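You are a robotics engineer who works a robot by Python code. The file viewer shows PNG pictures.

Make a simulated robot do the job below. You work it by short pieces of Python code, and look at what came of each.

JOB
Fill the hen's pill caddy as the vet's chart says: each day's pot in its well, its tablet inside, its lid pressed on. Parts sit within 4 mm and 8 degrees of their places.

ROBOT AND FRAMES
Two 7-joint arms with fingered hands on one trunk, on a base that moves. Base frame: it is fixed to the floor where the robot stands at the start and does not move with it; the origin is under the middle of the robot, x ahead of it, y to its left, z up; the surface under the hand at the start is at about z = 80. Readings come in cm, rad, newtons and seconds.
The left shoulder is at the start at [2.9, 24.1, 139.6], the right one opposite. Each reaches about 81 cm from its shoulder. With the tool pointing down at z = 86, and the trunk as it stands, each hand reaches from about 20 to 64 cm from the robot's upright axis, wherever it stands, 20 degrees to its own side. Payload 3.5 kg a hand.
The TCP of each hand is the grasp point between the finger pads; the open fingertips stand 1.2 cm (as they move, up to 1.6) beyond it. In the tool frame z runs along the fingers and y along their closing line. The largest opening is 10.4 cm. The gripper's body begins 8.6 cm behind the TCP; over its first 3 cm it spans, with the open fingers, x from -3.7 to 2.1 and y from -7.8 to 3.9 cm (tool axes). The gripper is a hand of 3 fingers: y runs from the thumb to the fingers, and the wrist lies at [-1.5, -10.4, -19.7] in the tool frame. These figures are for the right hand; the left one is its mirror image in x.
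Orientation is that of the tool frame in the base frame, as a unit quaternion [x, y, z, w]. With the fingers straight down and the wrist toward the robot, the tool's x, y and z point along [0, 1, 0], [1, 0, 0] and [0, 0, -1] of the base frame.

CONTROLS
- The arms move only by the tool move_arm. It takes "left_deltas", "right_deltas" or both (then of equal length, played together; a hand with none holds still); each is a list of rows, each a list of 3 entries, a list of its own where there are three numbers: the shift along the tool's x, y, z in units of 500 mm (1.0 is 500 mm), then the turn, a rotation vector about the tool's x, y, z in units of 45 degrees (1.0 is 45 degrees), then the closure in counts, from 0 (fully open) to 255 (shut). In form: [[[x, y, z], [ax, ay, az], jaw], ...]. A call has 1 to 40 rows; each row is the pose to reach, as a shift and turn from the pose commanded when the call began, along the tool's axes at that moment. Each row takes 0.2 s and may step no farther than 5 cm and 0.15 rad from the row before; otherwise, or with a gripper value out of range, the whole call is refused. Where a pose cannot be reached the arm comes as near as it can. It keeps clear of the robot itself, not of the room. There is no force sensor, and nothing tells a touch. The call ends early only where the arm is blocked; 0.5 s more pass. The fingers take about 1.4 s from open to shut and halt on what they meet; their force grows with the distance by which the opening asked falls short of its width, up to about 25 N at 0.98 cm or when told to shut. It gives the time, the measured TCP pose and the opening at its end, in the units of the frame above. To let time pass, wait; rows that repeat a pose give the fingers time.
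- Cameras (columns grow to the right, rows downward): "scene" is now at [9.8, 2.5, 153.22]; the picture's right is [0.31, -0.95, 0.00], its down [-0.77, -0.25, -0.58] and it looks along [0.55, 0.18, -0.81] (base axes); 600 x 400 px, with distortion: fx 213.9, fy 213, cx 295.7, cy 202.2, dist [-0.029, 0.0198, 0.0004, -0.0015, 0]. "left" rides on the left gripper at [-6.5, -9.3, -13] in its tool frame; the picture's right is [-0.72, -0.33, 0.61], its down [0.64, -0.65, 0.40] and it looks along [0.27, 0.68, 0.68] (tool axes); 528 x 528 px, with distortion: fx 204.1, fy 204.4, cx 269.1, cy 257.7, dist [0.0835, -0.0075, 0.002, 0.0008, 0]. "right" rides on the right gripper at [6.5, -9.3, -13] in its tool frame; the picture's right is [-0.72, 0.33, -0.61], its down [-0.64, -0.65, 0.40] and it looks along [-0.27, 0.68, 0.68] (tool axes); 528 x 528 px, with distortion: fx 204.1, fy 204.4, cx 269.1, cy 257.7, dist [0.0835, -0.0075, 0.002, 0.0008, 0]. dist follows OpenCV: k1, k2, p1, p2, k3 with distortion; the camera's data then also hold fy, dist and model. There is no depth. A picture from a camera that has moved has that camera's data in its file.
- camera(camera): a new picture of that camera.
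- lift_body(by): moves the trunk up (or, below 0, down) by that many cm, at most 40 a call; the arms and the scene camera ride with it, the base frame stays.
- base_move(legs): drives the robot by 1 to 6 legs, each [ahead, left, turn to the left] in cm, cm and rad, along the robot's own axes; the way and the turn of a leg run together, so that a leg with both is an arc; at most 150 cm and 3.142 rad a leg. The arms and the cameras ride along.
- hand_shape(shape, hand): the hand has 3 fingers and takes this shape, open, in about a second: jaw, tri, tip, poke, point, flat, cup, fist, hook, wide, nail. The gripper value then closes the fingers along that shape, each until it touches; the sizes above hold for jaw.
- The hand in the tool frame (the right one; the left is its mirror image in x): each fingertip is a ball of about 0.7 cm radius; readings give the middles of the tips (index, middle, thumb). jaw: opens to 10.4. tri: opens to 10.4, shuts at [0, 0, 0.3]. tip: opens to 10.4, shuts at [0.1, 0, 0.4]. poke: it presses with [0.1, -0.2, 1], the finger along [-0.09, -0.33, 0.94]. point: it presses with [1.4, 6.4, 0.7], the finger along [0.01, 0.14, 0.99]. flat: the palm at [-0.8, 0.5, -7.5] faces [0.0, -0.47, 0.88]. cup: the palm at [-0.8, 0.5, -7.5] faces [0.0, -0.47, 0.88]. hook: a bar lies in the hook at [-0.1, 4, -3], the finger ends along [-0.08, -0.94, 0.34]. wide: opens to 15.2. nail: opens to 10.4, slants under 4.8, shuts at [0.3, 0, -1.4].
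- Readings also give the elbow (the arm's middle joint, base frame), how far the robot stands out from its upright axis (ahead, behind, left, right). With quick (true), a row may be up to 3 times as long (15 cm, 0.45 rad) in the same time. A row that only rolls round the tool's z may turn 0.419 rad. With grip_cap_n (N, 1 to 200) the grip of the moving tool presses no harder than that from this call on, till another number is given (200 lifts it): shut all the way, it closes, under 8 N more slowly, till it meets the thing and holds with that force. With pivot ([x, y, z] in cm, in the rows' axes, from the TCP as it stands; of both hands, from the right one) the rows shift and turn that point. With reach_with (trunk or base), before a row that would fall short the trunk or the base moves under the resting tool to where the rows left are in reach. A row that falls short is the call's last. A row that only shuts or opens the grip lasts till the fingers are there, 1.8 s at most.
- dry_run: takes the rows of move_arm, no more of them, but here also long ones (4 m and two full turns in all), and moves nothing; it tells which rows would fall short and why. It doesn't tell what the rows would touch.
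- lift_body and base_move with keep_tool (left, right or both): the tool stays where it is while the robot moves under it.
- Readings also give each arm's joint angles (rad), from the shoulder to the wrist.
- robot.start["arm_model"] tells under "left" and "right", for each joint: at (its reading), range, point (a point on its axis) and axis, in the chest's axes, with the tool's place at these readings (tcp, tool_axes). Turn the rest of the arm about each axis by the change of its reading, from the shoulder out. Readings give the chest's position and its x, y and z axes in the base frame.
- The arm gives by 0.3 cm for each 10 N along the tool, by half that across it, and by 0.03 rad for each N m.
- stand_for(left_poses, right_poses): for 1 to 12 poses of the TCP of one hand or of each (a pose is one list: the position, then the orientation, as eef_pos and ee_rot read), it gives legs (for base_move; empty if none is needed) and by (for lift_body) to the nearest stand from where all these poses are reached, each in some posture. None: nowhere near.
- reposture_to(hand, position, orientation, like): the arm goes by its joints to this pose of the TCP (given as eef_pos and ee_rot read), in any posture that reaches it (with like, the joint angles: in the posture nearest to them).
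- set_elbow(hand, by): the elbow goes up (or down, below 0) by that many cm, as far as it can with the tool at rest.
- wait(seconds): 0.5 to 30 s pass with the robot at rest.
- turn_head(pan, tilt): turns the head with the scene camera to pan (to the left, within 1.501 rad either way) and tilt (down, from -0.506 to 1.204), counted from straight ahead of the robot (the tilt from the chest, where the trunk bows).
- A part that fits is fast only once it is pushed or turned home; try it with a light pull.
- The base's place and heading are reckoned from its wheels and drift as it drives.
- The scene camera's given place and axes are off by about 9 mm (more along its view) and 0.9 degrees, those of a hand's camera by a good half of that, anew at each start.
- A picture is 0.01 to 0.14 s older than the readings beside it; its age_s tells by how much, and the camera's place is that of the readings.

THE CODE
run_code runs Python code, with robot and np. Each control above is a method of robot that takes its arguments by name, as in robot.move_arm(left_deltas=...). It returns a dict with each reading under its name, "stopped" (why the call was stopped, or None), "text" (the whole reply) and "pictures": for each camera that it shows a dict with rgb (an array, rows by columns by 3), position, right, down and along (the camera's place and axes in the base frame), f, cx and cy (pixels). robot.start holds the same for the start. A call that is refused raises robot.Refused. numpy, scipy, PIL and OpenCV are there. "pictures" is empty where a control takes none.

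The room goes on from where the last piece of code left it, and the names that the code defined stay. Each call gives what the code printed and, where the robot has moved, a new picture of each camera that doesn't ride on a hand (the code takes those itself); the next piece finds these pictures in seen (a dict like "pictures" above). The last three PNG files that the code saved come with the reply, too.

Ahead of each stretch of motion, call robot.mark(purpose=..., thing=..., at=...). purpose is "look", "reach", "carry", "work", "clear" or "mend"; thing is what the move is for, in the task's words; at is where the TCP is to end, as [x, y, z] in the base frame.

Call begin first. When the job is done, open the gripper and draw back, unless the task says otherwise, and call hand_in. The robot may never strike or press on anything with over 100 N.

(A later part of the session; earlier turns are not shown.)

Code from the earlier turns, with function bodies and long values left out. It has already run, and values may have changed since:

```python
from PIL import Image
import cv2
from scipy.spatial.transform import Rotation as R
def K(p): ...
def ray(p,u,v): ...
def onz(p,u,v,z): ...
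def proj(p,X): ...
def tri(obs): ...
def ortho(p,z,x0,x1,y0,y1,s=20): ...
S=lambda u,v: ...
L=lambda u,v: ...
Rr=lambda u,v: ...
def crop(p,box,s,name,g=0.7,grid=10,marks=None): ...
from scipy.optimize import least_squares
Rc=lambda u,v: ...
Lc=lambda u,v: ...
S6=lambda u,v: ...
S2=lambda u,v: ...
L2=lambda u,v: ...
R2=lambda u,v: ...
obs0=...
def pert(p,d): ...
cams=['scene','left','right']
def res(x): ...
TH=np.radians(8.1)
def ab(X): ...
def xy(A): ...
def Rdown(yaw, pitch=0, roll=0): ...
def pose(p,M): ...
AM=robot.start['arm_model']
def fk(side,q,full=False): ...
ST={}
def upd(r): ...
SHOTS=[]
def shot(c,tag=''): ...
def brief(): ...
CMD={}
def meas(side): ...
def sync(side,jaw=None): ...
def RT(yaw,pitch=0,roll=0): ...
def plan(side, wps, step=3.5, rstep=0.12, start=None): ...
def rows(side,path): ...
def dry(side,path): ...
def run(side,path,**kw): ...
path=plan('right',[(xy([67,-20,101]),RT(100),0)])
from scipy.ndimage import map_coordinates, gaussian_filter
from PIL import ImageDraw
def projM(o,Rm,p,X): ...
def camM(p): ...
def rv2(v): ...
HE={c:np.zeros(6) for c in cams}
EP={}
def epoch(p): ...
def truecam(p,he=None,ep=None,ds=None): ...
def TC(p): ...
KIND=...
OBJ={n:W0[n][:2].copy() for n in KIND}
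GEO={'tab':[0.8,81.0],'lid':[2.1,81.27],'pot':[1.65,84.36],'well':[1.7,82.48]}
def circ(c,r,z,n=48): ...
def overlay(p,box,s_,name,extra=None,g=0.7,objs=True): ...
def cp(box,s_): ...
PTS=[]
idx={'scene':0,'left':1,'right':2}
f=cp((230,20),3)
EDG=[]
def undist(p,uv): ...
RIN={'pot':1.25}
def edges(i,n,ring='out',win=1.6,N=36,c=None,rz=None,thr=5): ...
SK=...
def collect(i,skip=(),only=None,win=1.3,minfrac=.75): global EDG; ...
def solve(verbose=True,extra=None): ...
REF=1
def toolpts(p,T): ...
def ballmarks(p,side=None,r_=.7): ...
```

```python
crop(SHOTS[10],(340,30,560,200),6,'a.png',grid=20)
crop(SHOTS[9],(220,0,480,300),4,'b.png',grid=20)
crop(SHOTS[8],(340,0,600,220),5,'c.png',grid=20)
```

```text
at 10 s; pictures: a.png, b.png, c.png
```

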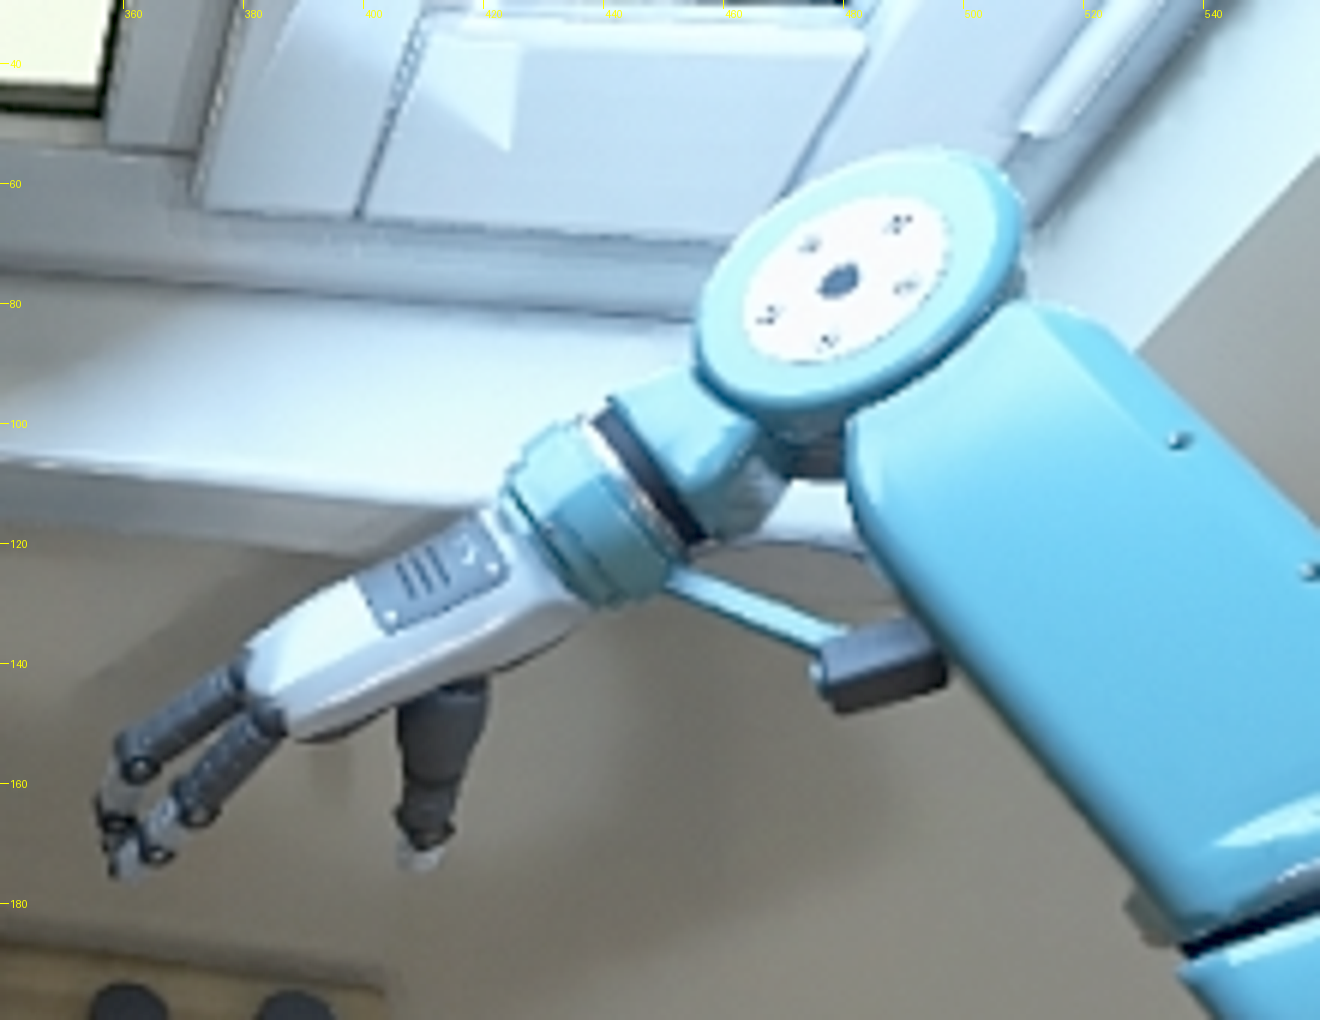

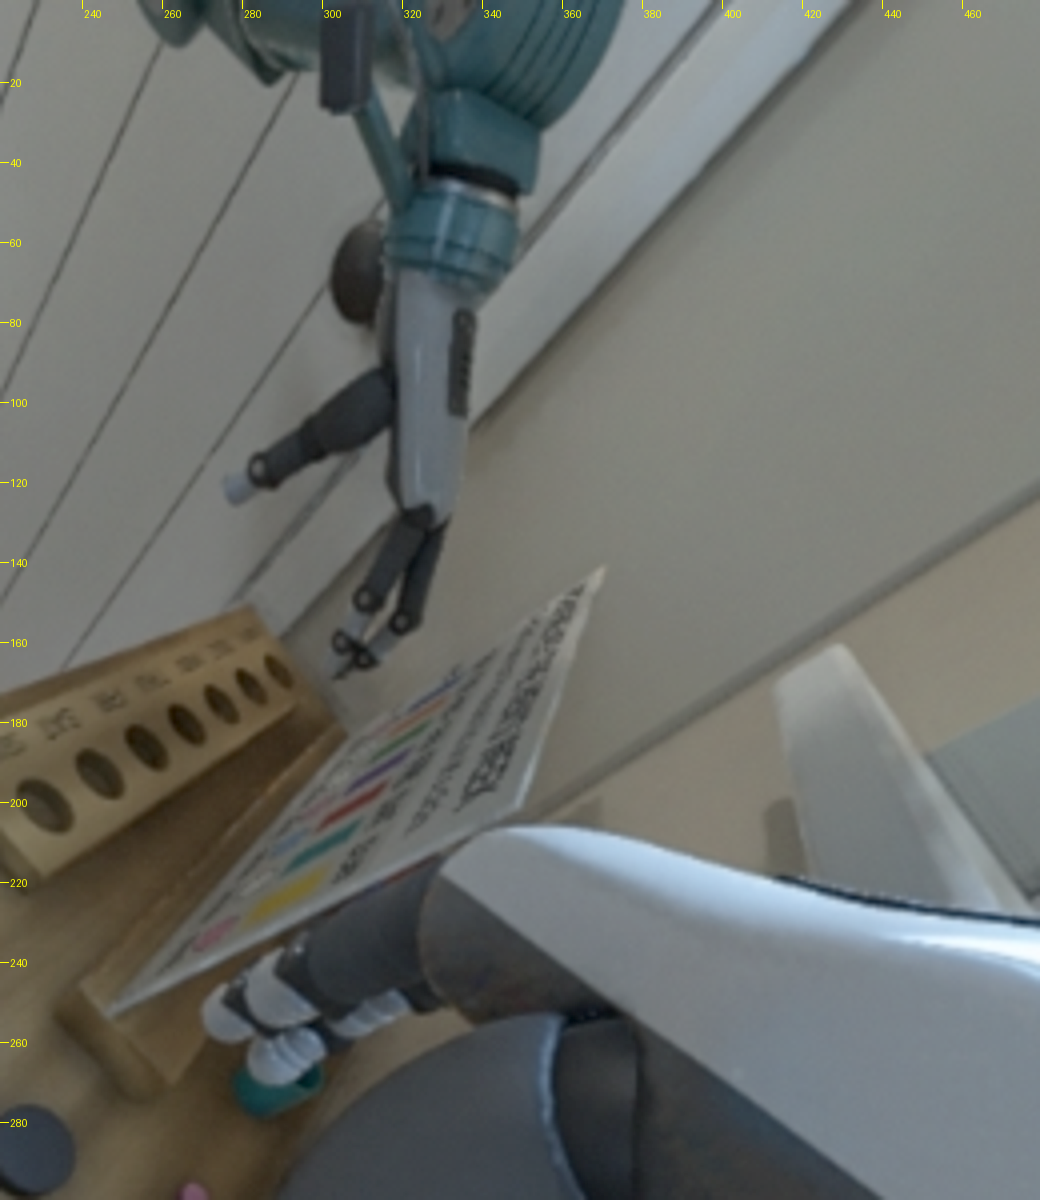

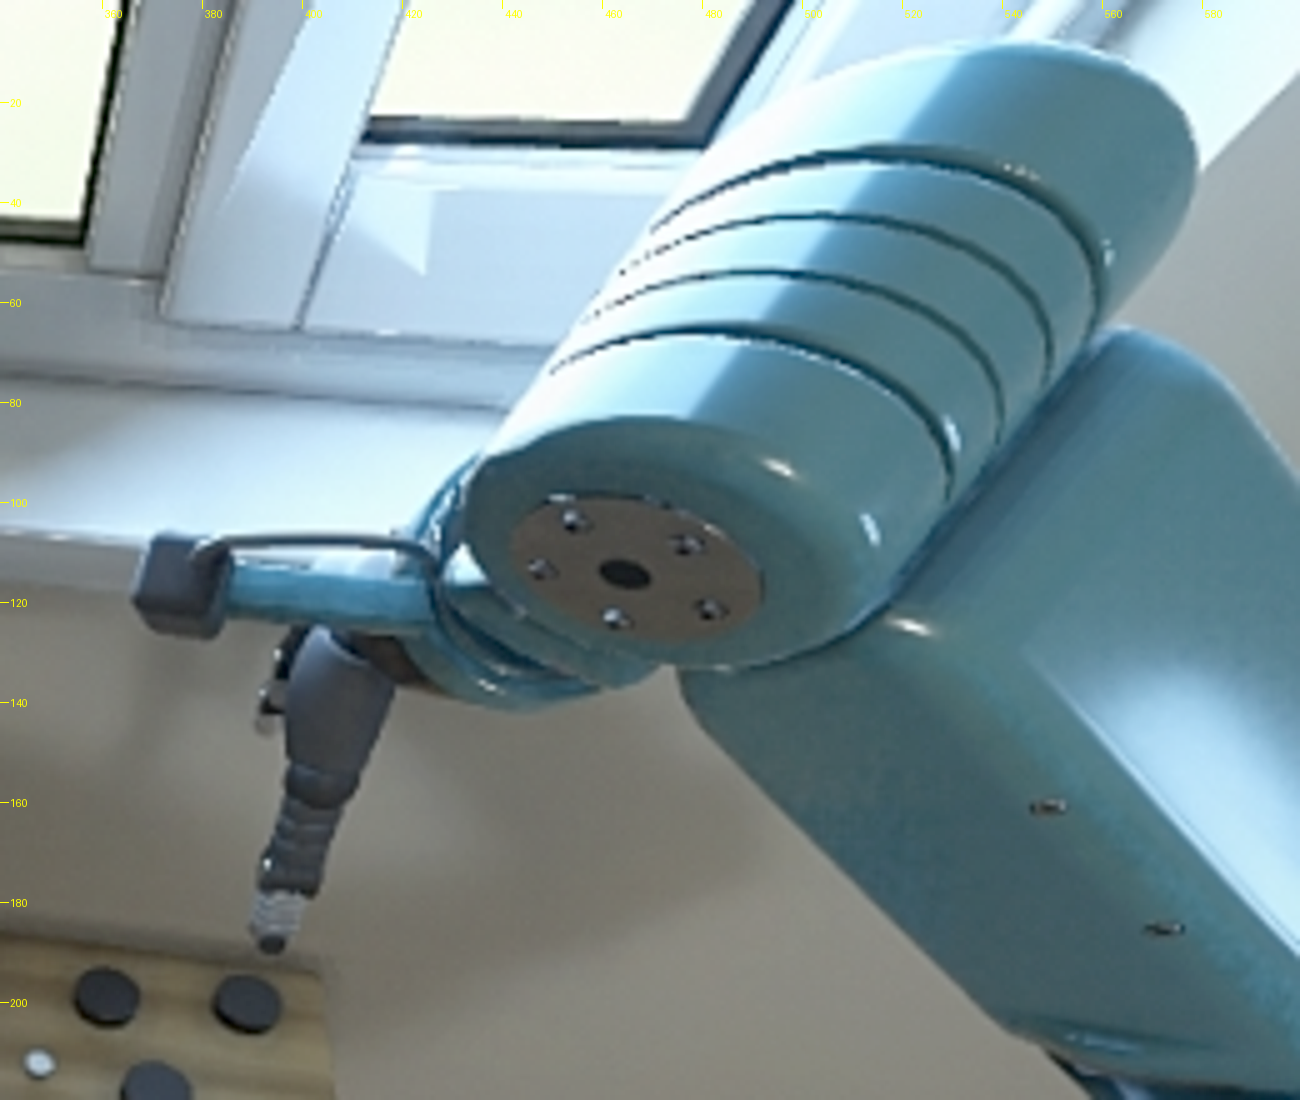

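```python
def T_(obs):
    X,e=tri([(TC(SHOTS[i]),u,v) for i,(u,v) in obs]);return ab(X),e
f9=cp((220,0),4);f3=cp((0,200),4);h=cp((0,0),2);f7=cp((230,20),3);f2=cp((90,170),5);f1=cp((340,10),5)
print('chartTR',T_([(1,h(669,95)),(2,h(431,272)),(3,h(150,285)),(4,h(754,152)),(9,f9(519,808))]))
print('chartTL',T_([(9,f9(605,566)),(0,S6(157,140)[1:]),(8,(127.5,136.5))]))
print('chartBR',T_([(3,f3(222,288)),(9,f9(106,1013)),(4,h(839,406))]))
print('foot FR top',T_([(3,f3(180,335)),(9,f9(79,986)),(7,f7(571,326)),(2,f2(339,325))]))
print('foot FR bot',T_([(3,f3(174,358)),(9,f9(57,1016)),(7,f7(576,388)),(2,f2(322,360))]))
print('foot BR top',T_([(3,f3(341,187)),(9,f9(174,1083))]))
print('sill L top',T_([(9,f9(842,645)),(4,h(385,335)),(1,h(393,245))]))
print('sill L bot',T_([(9,f9(775,682)),(4,h(423,376)),(1,h(425,278))]))
print('tabBR',T_([(3,f3(1022,397)),(1,f1(527,120)),(2,f2(965,482))]))
print('teal',ab(onz(TC(SHOTS[9]),*f9(305,1075),84)),ab(onz(TC(SHOTS[9]),*f9(255,1095),80.1)))
crop(SHOTS[8],(100,60,420,260),4,'a.png',grid=20)
crop(SHOTS[5],(150,90,500,300),4,'b.png',grid=20)
```

```text
chartTR (array([ 67.56,  -0.71, 104.55]), [0.15, 0.18, 0.07, 0.08, 0.06])
chartTL (array([ 64.74,  44.54, 104.52]), [0.19, 0.13, 0.16])
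chartBR (array([64.48, -0.11, 81.8 ]), [0.58, 0.42, 0.5])
foot FR top (array([62.66, -0.96, 83.08]), [0.21, 0.16, 0.11, 0.12])
foot FR bot (array([62.8 , -0.76, 79.86]), [0.04, 0.23, 0.27, 0.19])
foot BR top (array([69.31, -0.87, 83.47]), [0.1, 0.1])
sill L top (array([ 74.19,  22.72, 113.07]), [0.52, 0.45, 0.41])
sill L bot (array([ 73.85,  22.99, 109.88]), [0.1, 0.1, 0.1])
tabBR (array([ 78.7 , -33.34,  79.94]), [0.17, 0.11, 0.23])
teal [75.16  7.16 84.  ] [74.72  6.98 80.1 ]
at 10 s; pictures: a.png, b.png
```

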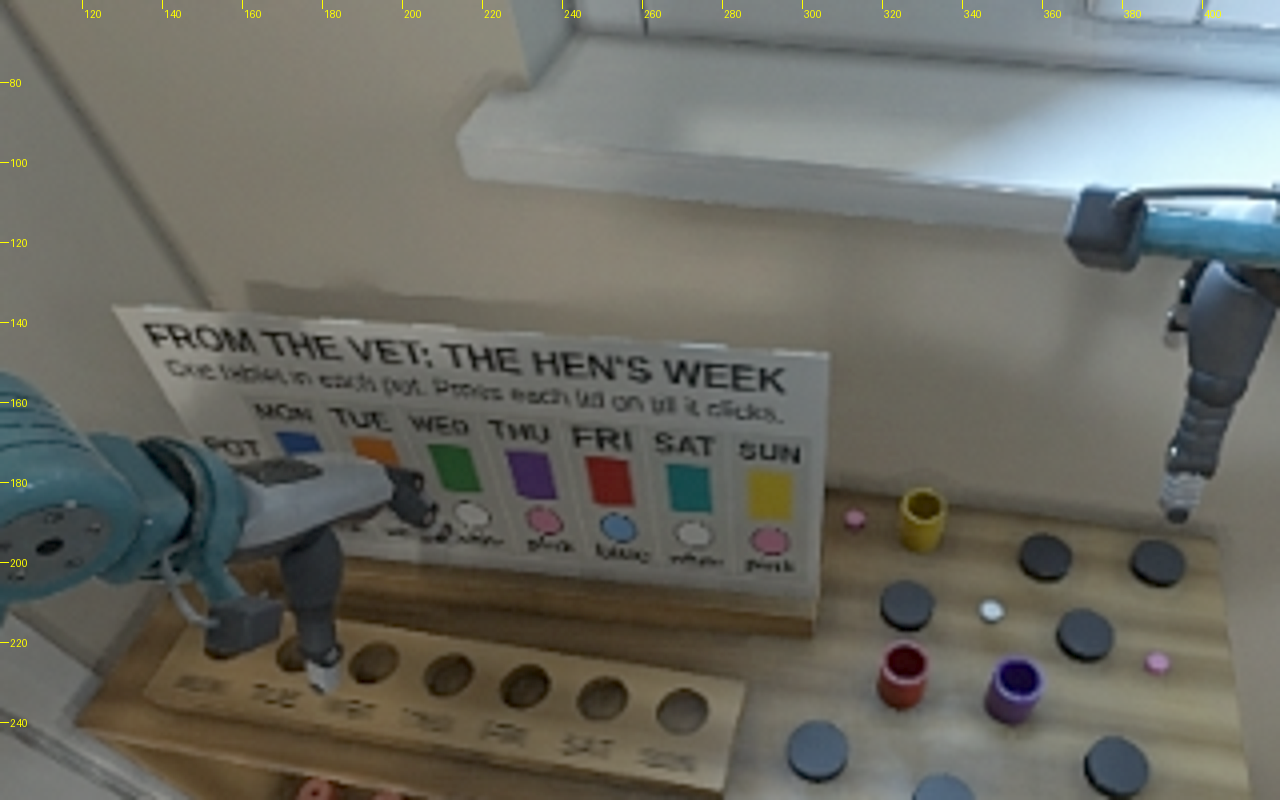

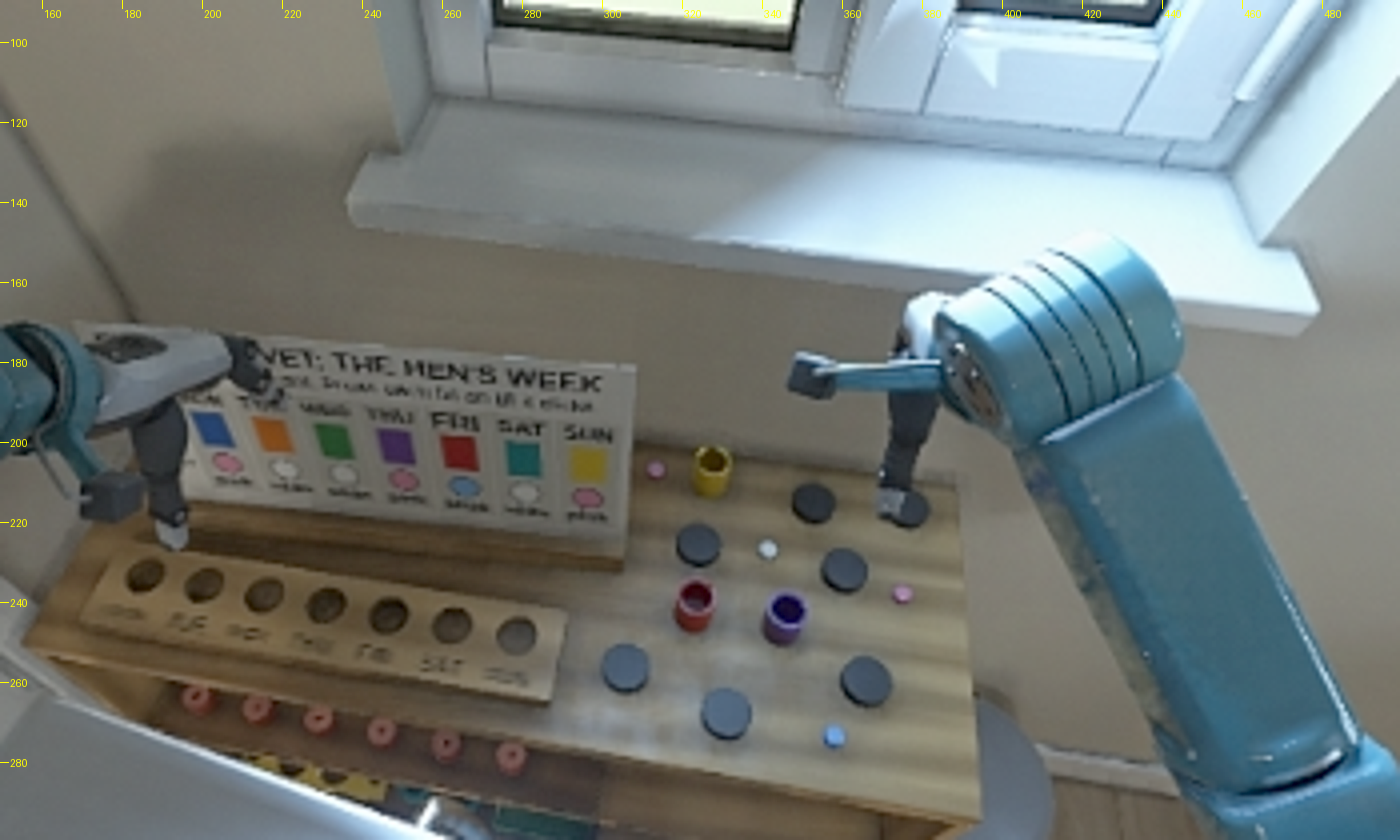

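```python
import time
def sideview(p,side,x,name,yr=(-20,10),zr=(-28,4),s_=30):
    o,M=truecam(p);st=p['st'];T=np.array(st[side+'_eef_pos']);A=R.from_quat(st[side+'_ee_rot']).as_matrix()
    ys=np.arange(yr[0],yr[1],1/s_);zs=np.arange(zr[0],zr[1],1/s_);ZZ,YY=np.meshgrid(zs,ys,indexing='ij')
    X=T+np.stack([np.full(YY.size,x),YY.ravel(),ZZ.ravel()],1)@A.T
    uv=projM(o,M,p,X).astype(np.float32);im=cv2.remap(p['rgb'],uv[:,0].reshape(YY.shape),uv[:,1].reshape(YY.shape),cv2.INTER_CUBIC)
    im=Image.fromarray(np.clip((im/255.)**.7*255,0,255).astype(np.uint8));d=ImageDraw.Draw(im)
    for y in range(yr[0],yr[1],2):
        d.text(((y-yr[0])*s_,0),str(y),fill=(255,255,0))
        for z in range(zr[0],zr[1],2):
            d.ellipse([(y-yr[0])*s_-1,(z-zr[0])*s_-1,(y-yr[0])*s_+1,(z-zr[0])*s_+1],fill=(255,0,0))
    for z in range(zr[0],zr[1],2): d.text((0,(z-zr[0])*s_),str(z),fill=(255,255,0))
    im.save(name);print(A.T@(o-T))
sideview(SHOTS[9],'left',0,'a.png');sideview(SHOTS[10],'right',0,'b.png')
f8=cp((100,60),4);f5=cp((150,90),4)
print('wall at sill',T_([(8,f8(528,90)),(5,f5(400,152)),(0,h(562,208))]))
print('wall at sill R',T_([(5,f5(1262,243)),(0,h(946,245))]), ab(onz(TC(SHOTS[5]),*f5(1262,243),113)))
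print('sill R',ab(onz(TC(SHOTS[5]),*f5(1319,312),113)),ab(onz(TC(SHOTS[5]),*f5(1302,335),109.9)))
print('sill L',T_([(8,f8(458,140)),(5,f5(347,203)),(9,f9(842,645))]),T_([(8,f8(467,177)),(5,f5(353,224)),(9,f9(775,682))]))
print('sill L wall bottom',T_([(9,f9(935,752)),(8,f8(528,90))]))
print('table FR',ab(onz(TC(SHOTS[3]),*h(383,1011),80)),'FL',ab(onz(TC(SHOTS[4]),*h(560,983),80)))
```

```text
[-52.43  16.33 -19.71]
[ 35.77  21.46 -36.87]
wall at sill (array([ 78.21,  19.48, 113.7 ]), [0.34, 0.23, 0.3])
wall at sill R (array([ 80.29, -44.58, 112.4 ]), [0.1, 0.1]) [ 79.47 -43.88 113.  ]
sill R [ 72.77 -45.66 113.  ] [ 73.82 -46.87 109.9 ]
sill L (array([ 73.81,  22.66, 112.34]), [0.07, 0.24, 0.3]) (array([ 73.83,  22.84, 109.97]), [0.04, 0.02, 0.01])
sill L wall bottom (array([ 79.81,  20.32, 112.86]), [0.28, 0.28])
table FR [ 45.55 -33.27  80.  ] FL [45.83 52.34 80.  ]
at 10 s; pictures: a.png, b.png
```

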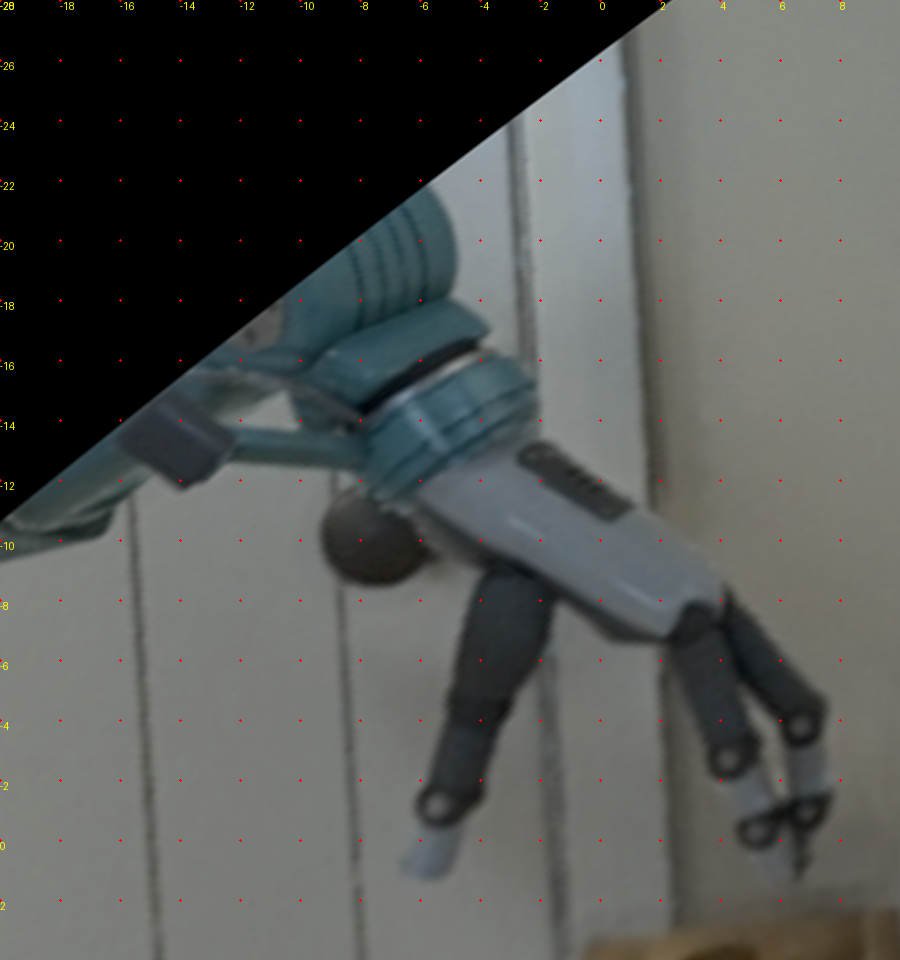

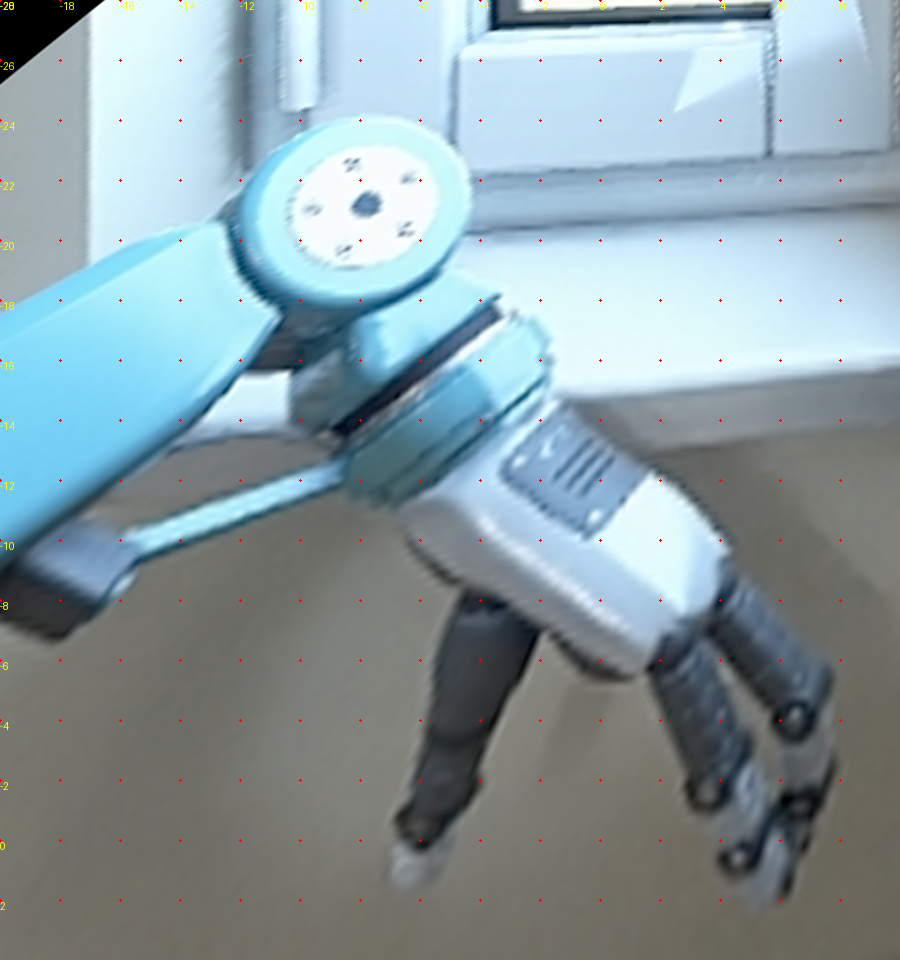

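```python
QT=R.from_euler('z',-TH).as_matrix()   # base -> table frame
def boxd(P_,lo,hi):
    c=(np.array(lo)+hi)/2;e=(np.array(hi)-lo)/2;d=np.abs(P_-c)-e
    return np.linalg.norm(np.maximum(d,0),axis=1)+np.minimum(d.max(1),0)
CH=dict(o=np.array([62.7,-0.85,0]),ang=np.radians(3.57))
ENVN=['table','wall','sill','lwall','knob','chart','foot','caddy']
def envd(P_):
    Qc=R.from_euler('z',-CH['ang']).as_matrix();c=(P_-CH['o'])@Qc.T
    # chart plate: bottom (1.9,83.2) top (4.87,104.55) in foot frame
    le=np.arctan2(2.97,21.35);u=(c[:,0]-1.9)*np.cos(le)-(c[:,2]-83.2)*np.sin(le);w=(c[:,0]-1.9)*np.sin(le)+(c[:,2]-83.2)*np.cos(le)
    return np.stack([boxd(P_,[45.6,-33.3,0],[78.7,52.3,80]),79.8-P_[:,0],boxd(P_,[73.8,-47,109.9],[95,22.9,112.7]),np.where(P_[:,0]<48,54.0,55.0)-P_[:,1],
        np.linalg.norm(P_-[36.5,50,103],axis=1)-4.5,boxd(np.stack([u,c[:,1],w],1),[0,0,0],[.5,45.4,21.6]),boxd(c,[0,-.1,80],[6.7,45.5,83.3]),boxd(P_,[48.3,3.0,80],[56.9,47.1,82.3])],1)
def seg(a,b,r0,r1=None,n=None):
    a=np.array(a,float);b=np.array(b,float);r1=r0 if r1 is None else r1
    n=n or max(2,int(np.linalg.norm(b-a)/(.6*min(r0,r1)))+1);t=np.linspace(0,1,n)[:,None]
    return np.c_[a+(b-a)*t,r0+(r1-r0)*t]
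def ring(c,u,v,R_,r_,n=10):
    t=np.arange(n)[:,None]*2*np.pi/n;return np.c_[np.array(c)+R_*(np.cos(t)*u+np.sin(t)*v),np.full(n,r_)]
HAX=np.array([0,.622,.783]);HU=np.array([1.,0,0]);HV=np.cross(HAX,HU);WR=np.array([-1.51,-10.44,-19.72])
_HM={}
def handmodel(w):
    w=round(w,1)
    if w in _HM: return _HM[w]
    ty=w/2+.7;py=3.5+(ty-.7)*.6;pz=-2.8-(ty-.7)*.2;parts=[]
    for n,x0,x1,dz in(('index',1.3,.6,.3),('middle',-1.7,-1.1,-.3)):
        parts+=[(n,seg([x0,3.2,-7.3],[(x0+x1)/2,py,pz+dz],1.0,.9)),(n,seg([(x0+x1)/2,py,pz+dz],[x1,ty+.6,-.9],.9,.8)[1:]),('tip',seg([x1,ty+.6,-.9],[x1,ty,.38],.8,.7,3)[1:])]
    parts+=[('thumb',seg([.3,-2.6,-8.5],[.2,-2.6-(ty-.7)*.35,-4.5],1.6,1.1)),('thumb',seg([.2,-2.6-(ty-.7)*.35,-4.5],[0,-ty-.2,-1.3],1.1,.9)[1:]),('tip',np.array([[0,-ty,.25,.7]]))]
    for x in(-1.3,.7): parts+=[('palm',seg([x-.4,-3.8,-11.6],[x,-.3,-9.8],2.0,1.8)),('palm',seg([x,-.3,-9.8],[x,2.6,-8],1.8,1.5)[1:])]
    for s_ in(6.3,8.3): parts.append(('flange',ring(WR+HAX*s_,HU,HV,2.2,1.15,12)))
    parts.append(('flange',seg(WR+HAX*3,WR+HAX*4.2,3.6,n=2)))
    cpos=np.array([6.5,-9.3,-13]);al=np.array([-.27,.68,.68])
    parts+=[('cam',seg(cpos-al*.1,cpos-al*2.3,1.6,n=3)),('cam',seg([1,-6.5,-13.3],cpos,.8))]
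    _HM[w]=(np.concatenate([p for n,p in parts]),sum([[n]*len(p) for n,p in parts],[]));return _HM[w]
def chest_now(): return QT@np.array(ST['chest position']),QT@np.array(ST['chest axes']).T
def chest_at(a,b,head,z):
    d=139.63-z;pit=np.interp(d,[-26,0,3.75,15.74,30,49],[0,.0253,.0379,.1028,.195,.33]);x=np.interp(d,[-26,0,3.75,15.74,30,49],[0,.76,1.24,3.61,6.8,11.5])
    Z=rv2([0,0,np.radians(head)]);return np.array([a,b,z])+Z@[x,0,0],Z@rv2([0,pit,0])
_AP={s_:(np.array(AM[s_]['point']),np.array(AM[s_]['axis'])/np.linalg.norm(AM[s_]['axis'],axis=1)[:,None],np.array(AM[s_]['at']),np.array(AM[s_]['tcp']),np.array(AM[s_]['tool_axes']).T) for s_ in AM}
def fkw(side,q,ch):
    pt,ax,at,tcp,TA=_AP[side];M=ch[1];t=ch[0];pts=np.empty((7,3));axs=np.empty((7,3))
    for i in range(7):
        pts[i]=M@pt[i]+t;axs[i]=M@ax[i];Q=rv2(ax[i]*(q[i]-at[i]));t=t+M@(pt[i]-Q@pt[i]);M=M@Q
    return M@tcp+t,M@TA,pts,axs
def bodies(side,q,ch,w=5,tool=None):
    T,A,pts,axs=fkw(side,q,ch)
    if tool is not None: pts=pts+(tool[0]-T);T,A=tool
    H,nm=handmodel(w);H=H.copy()
    if side=='left':H[:,0]*=-1
    out=[np.c_[T+H[:,:3]@A.T,H[:,3]]];nm=list(nm)
    fa=(pts[4]-pts[5])/np.linalg.norm(pts[4]-pts[5]);u=axs[5];v=np.cross(u,fa)
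    def add(n,a): out.append(a);nm.extend([n]*len(a))
    for s_ in(-2.8,0,2.8): add('wrist',ring(pts[5]+u*s_,fa,v,2.3,1.25,12))
    for su in(-1,1):
        for sv in(-1,1): add('forearm',seg(pts[5]+fa*5+1.5*(su*u+sv*v),pts[5]+fa*18+1.8*(su*u+sv*v),2.1,2.3,9))
    add('elbow',seg(pts[4],pts[3],4.6,5.0,4));add('elbow',seg(pts[3]-axs[3]*1.5,pts[3]+axs[3]*1.5,5.0,n=2));add('upper',seg(pts[3],pts[2],5.0,5.5,7));add('upper',np.r_[pts[1],7.][None])
    return np.concatenate(out),np.array(nm),T,A,pts
def clear(B,nm,top=4):
    D=envd(B[:,:3])-B[:,3:];D[nm=='tip',0]+=5;res={}
    for n in set(nm):
        d=D[nm==n].min(0)
        for k,e in enumerate(ENVN): res[(str(n),e)]=round(float(d[k]),1)
    return sorted(res.items(),key=lambda kv:kv[1])[:top]
def now(side,st=None):
    st=st or ST;ch=(QT@np.array(st['chest position']),QT@np.array(st['chest axes']).T)
    return bodies(side,st[side+'_joint angles'],ch,st[side+'_gripper_width'],(QT@np.array(st[side+'_eef_pos']),QT@R.from_quat(st[side+'_ee_rot']).as_matrix()))
def drawbody(p,sides,box,s_,name):
    o,M=truecam(p);mask=np.zeros(((box[3]-box[1])*s_,(box[2]-box[0])*s_),np.uint8)
    for side in sides:
        for x in now(side,p['st'])[0]:
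            c=QT.T@x[:3];d=c-o;L_=np.linalg.norm(d);d/=L_
            if L_<x[3]*1.3 or (M.T@d)[2]<.45: continue
            u=np.cross(d,[0,.3,1]);u/=np.linalg.norm(u);v=np.cross(d,u);t=np.arange(20)*np.pi/10;k=x[3]/np.sqrt(1-(x[3]/L_)**2)
            X=c+k*(np.cos(t)[:,None]*u+np.sin(t)[:,None]*v);cc=(X-o)@M
            if np.abs(cc[:,:2]/cc[:,2:]).max()>2.2 or cc[:,2].min()<0: continue
            cv2.fillPoly(mask,[((projM(o,M,p,X)-box[:2]+.5)*s_).astype(np.int32)],255)
    crop(p,box,s_,name,grid=0);im=np.array(Image.open(name));cs,_=cv2.findContours(mask,cv2.RETR_LIST,cv2.CHAIN_APPROX_NONE);cv2.drawContours(im,cs,-1,(255,0,0),1);Image.fromarray(im).save(name)
drawbody(SHOTS[10],['left','right'],(0,0,600,300),2,'a.png');drawbody(SHOTS[5],['left','right'],(0,120,600,400),2,'b.png')
for s_ in('left','right'): print(s_,clear(*now(s_)[:2]))
```

```text
left [(('middle', 'chart'), 5.0), (('tip', 'chart'), 5.4), (('index', 'chart'), 5.4), (('elbow', 'knob'), 6.0)]
right [(('flange', 'sill'), 1.4), (('palm', 'sill'), 2.5), (('wrist', 'sill'), 4.0), (('wrist', 'wall'), 4.9)]
at 10 s; pictures: a.png, b.png
```

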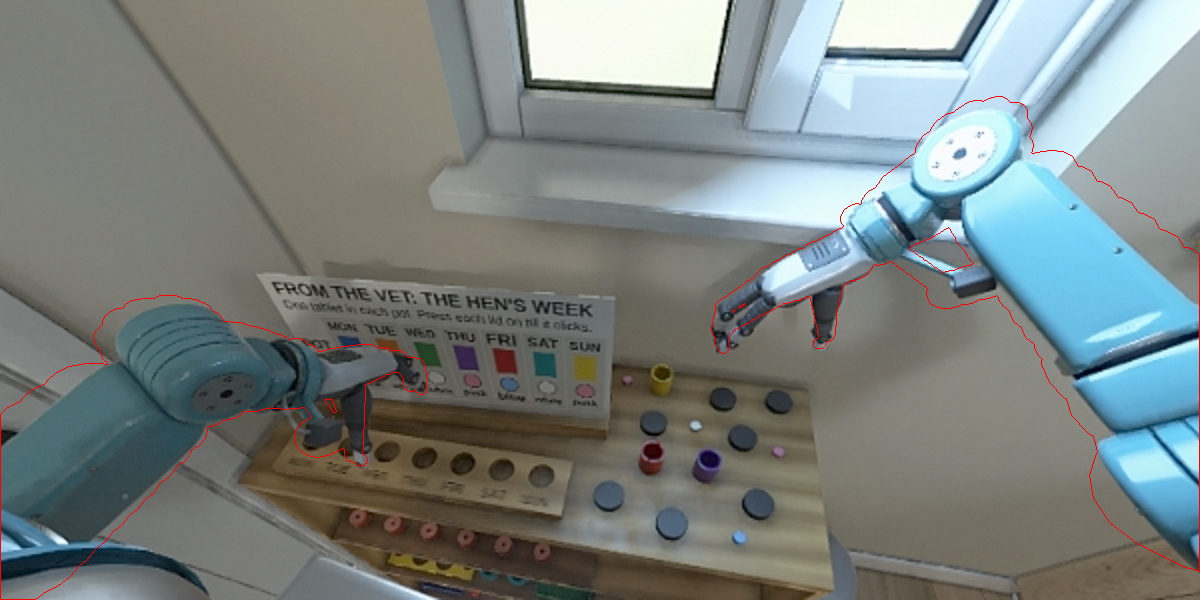

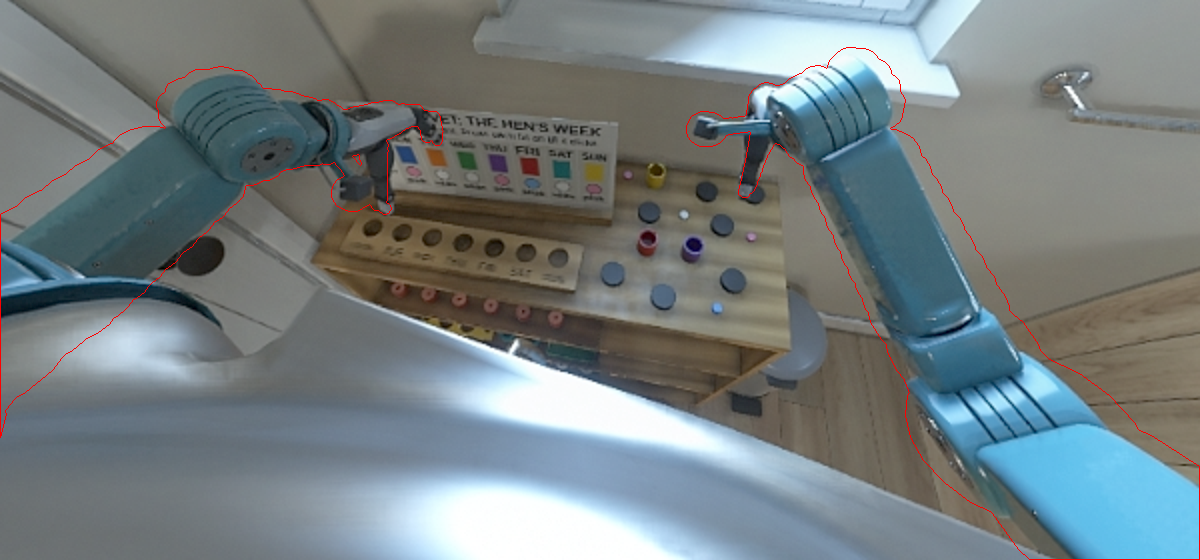

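```python
from scipy.optimize import minimize
import os;print(os.cpu_count())
def handmodel(w):
    w=round(w,1)
    if w in _HM: return _HM[w]
    ty=w/2+.7;py=3.5+(ty-.7)*.6;pz=-2.8-(ty-.7)*.2;parts=[]
    for n,x0,x1,dz in(('index',1.3,.6,.3),('middle',-1.7,-1.1,-.3)):
        parts+=[(n,seg([x0,3.2,-7.3],[(x0+x1)/2,py,pz+dz],1.0,.9,5)),(n,seg([(x0+x1)/2,py,pz+dz],[x1,ty+.6,-.9],.9,.8,3)[1:]),('tip',seg([x1,ty+.6,-.9],[x1,ty,.38],.8,.7,3)[1:])]
    parts+=[('thumb',seg([.3,-2.6,-8.5],[.2,-2.6-(ty-.7)*.35,-4.5],1.6,1.1,4)),('thumb',seg([.2,-2.6-(ty-.7)*.35,-4.5],[0,-ty-.2,-1.3],1.1,.9,4)[1:]),('tip',np.array([[0,-ty,.25,.7]]))]
    for x in(-1.2,.6): parts+=[('palm',seg([x-.4,-3.8,-11.6],[x,-.3,-9.8],1.9,1.7,4)),('palm',seg([x,-.3,-9.8],[x,2.6,-8],1.7,1.5,4)[1:])]
    for s_ in(6.3,8.3): parts.append(('flange',ring(WR+HAX*s_,HU,HV,2.1,1.15,12)))
    parts.append(('flange',seg(WR+HAX*3,WR+HAX*4.2,3.4,n=2)))
    cpos=np.array([6.5,-9.3,-13]);al=np.array([-.27,.68,.68])
    parts+=[('cam',seg(cpos+al*.2,cpos-al*1.8,1.35,n=3)),('cam',seg([1,-6.5,-13.3],cpos,.7,n=6))]
    _HM[w]=(np.concatenate([p for n,p in parts]),sum([[n]*len(p) for n,p in parts],[]));return _HM[w]
_HM.clear()
_t=np.arange(12)*np.pi/6
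_WRI=np.array([[2.1*np.cos(t),2.1*np.sin(t),s_,1.2] for s_ in(-2.6,0,2.6) for t in _t])
_FOR=np.concatenate([seg([5,1.35*sv,1.35*su],[18,1.55*sv,1.55*su],2.0,2.1,8) for su in(-1,1) for sv in(-1,1)])
_WF=np.concatenate([_WRI,_FOR]);_T4=np.linspace(0,1,4)[:,None];_T7=np.linspace(0,1,7)[:,None]
_NM={}
def bodies(side,q,ch,w=5,tool=None):
    T,A,pts,axs=fkw(side,q,ch)
    if tool is not None: pts=pts+(tool[0]-T);T,A=tool
    H,nm=handmodel(w);Hs=H[:,:3]*([-1,1,1] if side=='left' else 1)
    fa=(pts[4]-pts[5]);fa/=np.sqrt(fa@fa);u=axs[5];v=np.array([u[1]*fa[2]-u[2]*fa[1],u[2]*fa[0]-u[0]*fa[2],u[0]*fa[1]-u[1]*fa[0]])
    X=np.concatenate([T+Hs@A.T,pts[5]+_WF[:,:3]@np.array([fa,v,u]),pts[4]+(pts[3]-pts[4])*_T4,[pts[3]-axs[3]*1.2,pts[3]+axs[3]*1.2],pts[3]+(pts[2]-pts[3])*_T7,[pts[1]]])
    rad=np.concatenate([H[:,3],_WF[:,3],[4.3,4.4,4.5,4.6,4.6,4.6],np.linspace(4.8,5.5,7),[7.]])
    if len(nm) not in _NM: _NM[len(nm)]=np.array(list(nm)+['wrist']*len(_WRI)+['forearm']*len(_FOR)+['elbow']*6+['upper']*8)
    return np.c_[X,rad],_NM[len(nm)],T,A,pts
def selfd(B,nm,ch):
    c=(B[:-3,:3]-ch[0])@ch[1]
    return np.minimum(boxd(c,[-8,-11,-34],[9,11,2])-4,np.linalg.norm(c-[4,0,14],axis=1)-11)-B[:-3,3]
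QR={s_:np.array(AM[s_]['range']) for s_ in AM}
def pen(B,nm,marg):
    D=envd(B[:,:3])-B[:,3:];D[nm=='tip',0]+=5;D[(nm=='index')|(nm=='middle')|(nm=='thumb'),0]+=3
    big=(nm=='forearm')|(nm=='elbow')|(nm=='upper')
    return np.maximum(0,marg+big*.7-D.min(1))
def search(side,target,w,n=12,marg=2.0,tilt=10,lean=35,stand=None,seed=0,q0=None,head=(-30,100),zr=(105,150),yawr=None):
    rng=np.random.default_rng(seed);out=[]
    lo=np.r_[QR[side][:,0]+.1,10,-45,head[0],zr[0]];hi=np.r_[QR[side][:,1]-.1,19.8,22,head[1],zr[1]];lo[3]=.45
    sc=np.r_[np.ones(7),30,30,50,30]
    def f(x):
        st=x[7:] if stand is None else stand
        ch=chest_at(*st);B,nm,T,A,pts=bodies(side,x[:7],ch,w)
        r=[(T-target)*3,[max(0,abs(A[2,1])-np.sin(np.radians(tilt)))*60,max(0,abs(A[2,0])-np.sin(np.radians(lean)))*60,max(0,A[2,2]+.3)*60,A[2,1]*1.5,A[2,0]*1.],pen(B,nm,marg)*.6,np.maximum(0,2-selfd(B,nm,ch))*.6,
           [max(0,st[1]+34*abs(np.cos(np.radians(st[2])))-53)]]
        return np.concatenate(r)
    for k in range(n):
        x0=lo+(hi-lo)*rng.uniform(.15,.85,11)
        if q0 is not None: x0[:7]=np.clip(q0+rng.normal(0,.3,7),lo[:7]+.01,hi[:7]-.01)
        so=least_squares(f,x0,bounds=(lo,hi),x_scale=sc,max_nfev=40,ftol=1e-4)
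        out.append((so.cost,so.x))
    out.sort(key=lambda a:a[0]);return out
def descr(side,x,w,stand=None):
    st=x[7:] if stand is None else stand
    B,nm,T,A,pts=bodies(side,x[:7],chest_at(*st),w)
    return f"stand {np.round(st,0)} q {x[:7]} yaw {np.degrees(np.arctan2(A[1,1],A[0,1])):.0f} tilt {np.degrees(np.arcsin(A[2,1])):.0f} lean {np.degrees(np.arcsin(A[2,0])):.0f} wr {pts[5].round(0)} el {pts[3].round(0)} "+str([(a+'-'+b,d) for (a,b),d in clear(B,nm,3)])
t0=time.time()
for b in(7,20,32,44):
    o_=search('right',np.array([75,b,83.2]),5,n=10)
    for c,x in o_[:2]: print(b,round(c,1),descr('right',x,5))
    print(time.time()-t0)
```

```text
2
7 0.0 stand [ 16.  13.  66. 111.] q [ 1.56  2.44 -1.84  1.95 -0.8   0.77  1.54] yaw 98 tilt 3 lean -12 wr [ 74.  -5. 102.] el [ 52. -17. 114.] [('cam-chart', 2.0), ('wrist-wall', 2.0), ('flange-wall', 2.0)]
7 0.0 stand [ 14.  19.  35. 121.] q [ 0.47  1.39 -0.79  1.51 -0.96  0.73  1.58] yaw 97 tilt 3 lean -11 wr [ 74.  -5. 102.] el [ 53. -18. 114.] [('cam-chart', 2.0), ('wrist-wall', 2.0), ('flange-wall', 2.0)]
7.802716016769409
20 0.1 stand [ 20. -20.  81. 112.] q [ 0.01  0.96  0.36  1.91 -2.07  1.1   2.4 ] yaw 120 tilt 0 lean -26 wr [ 74.   7. 102.] el [ 70. -20.  95.] [('cam-chart', 1.9), ('wrist-wall', 1.9), ('tip-wall', 2.4)]
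20 0.1 stand [ 19.  -4.  69. 105.] q [ 2.05  1.94 -1.9   2.23 -1.64  0.73  2.4 ] yaw 120 tilt 3 lean -27 wr [ 74.   6. 101.] el [ 70. -21. 102.] [('cam-chart', 1.9), ('wrist-wall', 1.9), ('tip-wall', 2.4)]
14.30696153640747
32 0.2 stand [ 20.  10.  52. 105.] q [ 0.43  1.28 -0.24  2.15 -1.79  0.77  2.45] yaw 119 tilt 9 lean -29 wr [74. 16. 99.] el [ 70. -11.  96.] [('wrist-wall', 1.9), ('elbow-wall', 2.2), ('elbow-chart', 2.2)]
32 0.2 stand [ 20. -12.  84. 113.] q [-0.19  1.04  0.37  1.85 -2.    0.72  2.3 ] yaw 125 tilt 7 lean -34 wr [74. 16. 99.] el [ 70. -12.  98.] [('wrist-wall', 2.0), ('tip-wall', 2.2), ('elbow-wall', 2.2)]
21.657363891601562
44 0.0 stand [ 14.   7.  82. 138.] q [ 0.91  0.79 -2.04  0.47  0.27  0.42  1.09] yaw 109 tilt -4 lean -15 wr [ 74.  34. 103.] el [ 60.  20. 123.] [('cam-chart', 1.9), ('wrist-wall', 2.0), ('flange-wall', 2.0)]
44 0.0 stand [ 10.  22.  79. 122.] q [-0.3   1.82 -0.59  1.56  0.11  0.23  1.06] yaw 109 tilt -7 lean -14 wr [ 74.  35. 104.] el [ 65.  22. 126.] [('cam-chart', 1.9), ('wrist-wall', 2.0), ('flange-wall', 2.0)]
29.879961490631104
at 10 s; pictures: none, as the robot has not moved
```

```python
def RA(yaw,pitch=0,roll=0): return Rdown(yaw,pitch,roll)   # orientation in the table frame
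def ik(side,T,A,q,ch,it=30,Wt=None):
    q=np.array(q,float)
    for _ in range(it):
        t,M,pts,axs=fkw(side,q,ch);e=np.r_[(T-t)/100,cv2.Rodrigues(A@M.T)[0].ravel()]
        if np.abs(e).max()<2e-5: break
        J=np.concatenate([np.cross(axs,(t-pts)/100).T,axs.T]);w_=np.ones(7) if Wt is None else Wt
        dq=w_*(J.T@np.linalg.solve((J*w_)@J.T+1e-5*np.eye(6),e));q=q+dq/max(1,np.abs(dq).max()/.3)
    return q,np.abs(e).max()
# does a minimum-norm IK explain the last move?
q=np.array(SHOTS[6]['st']['right_joint angles']);ch=chest_now()
for p_,M_,_ in path: q,e=ik('right',QT@p_,QT@M_,q,ch)
print(q,ST['right_joint angles'],fkw('right',q,ch)[2][3],ab(ST['right_elbow']))
def visible(T,A,w,X):
    o=T+A@np.array([6.3,-8.75,-12.45]);H,nm=handmodel(w);keep=np.array(nm)!='cam';C=T+H[keep,:3]@A.T;rr=H[keep,3];out=[]
    for x in X:
        d=x-o;L_=np.linalg.norm(d);d=d/L_;t=np.maximum((C-o)@d,1e-3);m=((np.linalg.norm(C-o-t[:,None]*d,axis=1)-rr)/t).min()
        ts=np.linspace(3,L_-3,60);m2=(envd(o+ts[:,None]*d)[:,5]/ts).min();out.append(min(m,m2))
    return np.array(out)
TG=np.array([[a,b,81] for a in(73,76) for b in(12,22,32,42,48)],float)
T0=QT@CMD['right'][0];A0=QT@CMD['right'][1];q0=np.array(ST['right_joint angles'])
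def f(x):
    T=T0+x[:3];A=A0@rv2(x[3:]);q,e=ik('right',T,A,q0,ch);B,nm,_,_,pts=bodies('right',q,ch,5.)
    return np.r_[np.maximum(0,.035-visible(T,A,5.,TG))*150,pen(B,nm,2.0)*1.5,x[:3]*.12,x[3:]*1.5,e*300,max(0,.6-q[3])*10]
best=[]
rng=np.random.default_rng(1)
for k in range(6):
    so=least_squares(f,rng.normal(0,1,6)*[2,2,3,.2,.2,.2],x_scale=[3,3,3,.2,.2,.2],max_nfev=25,diff_step=1e-3);best.append((so.cost,so.x))
best.sort(key=lambda a:a[0])
for c,x in best[:3]:
    T=T0+x[:3];A=A0@rv2(x[3:]);q,e=ik('right',T,A,q0,ch);print(round(c,1),T,np.degrees(x[3:]),visible(T,A,5.,TG).min(),descr('right',np.r_[q,0,0,0,0],5,[15.25,-6.1,-8.2,123.9]))
```

```text
[ 1.33  0.26 -0.96  1.06  1.62 -1.59 -1.18] [1.339, 0.276, -0.988, 1.065, 1.656, -1.58, -1.182] [ 44.88 -40.41 115.31] [ 44.74 -40.53 115.35]
1.7 [ 71.73 -24.89 104.45] [ -4.1  -15.22  -4.27] 0.026633368054698094 stand [ 15.  -6.  -8. 124.] q [ 1.38  0.35 -0.89  0.97  1.69 -1.54 -1.52] yaw 105 tilt 3 lean -15 wr [ 71. -37. 123.] el [ 44. -43. 117.] [('thumb-sill', 1.7), ('palm-sill', 1.8), ('middle-sill', 2.1)]
1.7 [ 69.92 -25.7  106.37] [ 49.43   7.31 -14.62] 0.031592278828608135 stand [ 15.  -6.  -8. 124.] q [ 1.68 -0.13 -1.43  0.56  1.29 -1.9  -1.43] yaw 124 tilt -47 lean 12 wr [ 73. -16. 126.] el [ 48. -28. 124.] [('palm-sill', 1.8), ('thumb-sill', 1.9), ('tip-sill', 2.4)]
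2.6 [ 68.19 -16.02 113.92] [-24.04  39.12  39.37] 0.034663716981729105 stand [ 15.  -6.  -8. 124.] q [ 1.47  0.18 -0.82  0.72  1.92 -1.59 -0.35] yaw 55 tilt 8 lean 44 wr [ 73. -34. 125.] el [ 46. -38. 119.] [('middle-sill', 1.8), ('tip-sill', 2.2), ('wrist-wall', 2.2)]
at 10 s; pictures: none, as the robot has not moved
```

```python
def wid(j): return float(np.clip(10.35*(1-j/255),0,10.35))
def check(side,path,q=None,ch=None,quiet=False,w=None):
    q=np.array(ST[side+'_joint angles'] if q is None else q);ch=ch or chest_now();worst={};lim=9;me=0;sd=99;qs=[]
    for k,(p_,M_,j) in enumerate(path):
        q,e=ik(side,QT@p_,QT@M_,q,ch);me=max(me,e);qs.append(q)
        B,nm,T,A,pts=bodies(side,q,ch,wid(j) if w is None else w)
        for key,d in clear(B,nm,6):
            if d<worst.get(key,(99,0))[0]: worst[key]=(d,k)
        l=np.minimum(q-QR[side][:,0],QR[side][:,1]-q)
        if l.min()<lim: lim=l.min();lj=(int(l.argmin())+1,k)
        sd=min(sd,selfd(B,nm,ch).min())
    if not quiet: print(len(path),'rows;',[(a+'-'+b,d) for (a,b),d in sorted(worst.items(),key=lambda kv:kv[1])[:5]],'lim',round(lim,2),lj,'ikerr',round(me,4),'self',round(sd,1),'q',q,'el',pts[3])
    return qs
x=best[0][1];Tl=T0+x[:3]-[.4,0,0];Al=A0@rv2(x[3:])
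path=plan('right',[(QT.T@Tl,QT.T@Al,130)],step=2,rstep=.08)
check('right',path);print(dry('right',path))
robot.mark(purpose='look',thing='the pots and tablets hidden behind the chart',at=list(QT.T@Tl))
run('right',path);robot.wait(seconds=.5)
pr=shot('right','look2');print(ST['right_gripper_width'],ST['right_fingertips'],ST['right_joint angles'])
crop(pr,(0,0,528,528),2,'r.png',grid=50);crop(pr,(230,160,350,280),9,'a.png',g=.5,grid=10)
```

```text
4 rows; [('flange-sill', (1.6, 0)), ('thumb-sill', (2.0, 3)), ('palm-sill', (2.1, 1)), ('middle-sill', (2.4, 3)), ('tip-sill', (4.5, 3))] lim 0.44 (6, 0) ikerr 0.0 self 9.7 q [ 1.36  0.36 -0.89  1.01  1.69 -1.54 -1.5 ] el [ 44.13 -43.28 116.73]
every row is in reach
right fingertips at the last pose, as now bent (base frame): [[71.3, -9.3, 104.4], [72.8, -8.6, 104.7], [76.4, -19.9, 103.9]]
right t 11.8 ab [ 71.48 -24.91 104.54] err [ 0.16 -0.02  0.09] rot [0.27 0.16 0.35] w 5.78 elbow [ 44.05 -43.3  116.76]
5.78 [[0.63, 3.46, 0.42], [-1.05, 3.71, 0.37], [0.07, -3.51, 0.31]] [1.365, 0.356, -0.878, 0.995, 1.686, -1.552, -1.51]
at 12 s; pictures: scene, r.png, a.png
```

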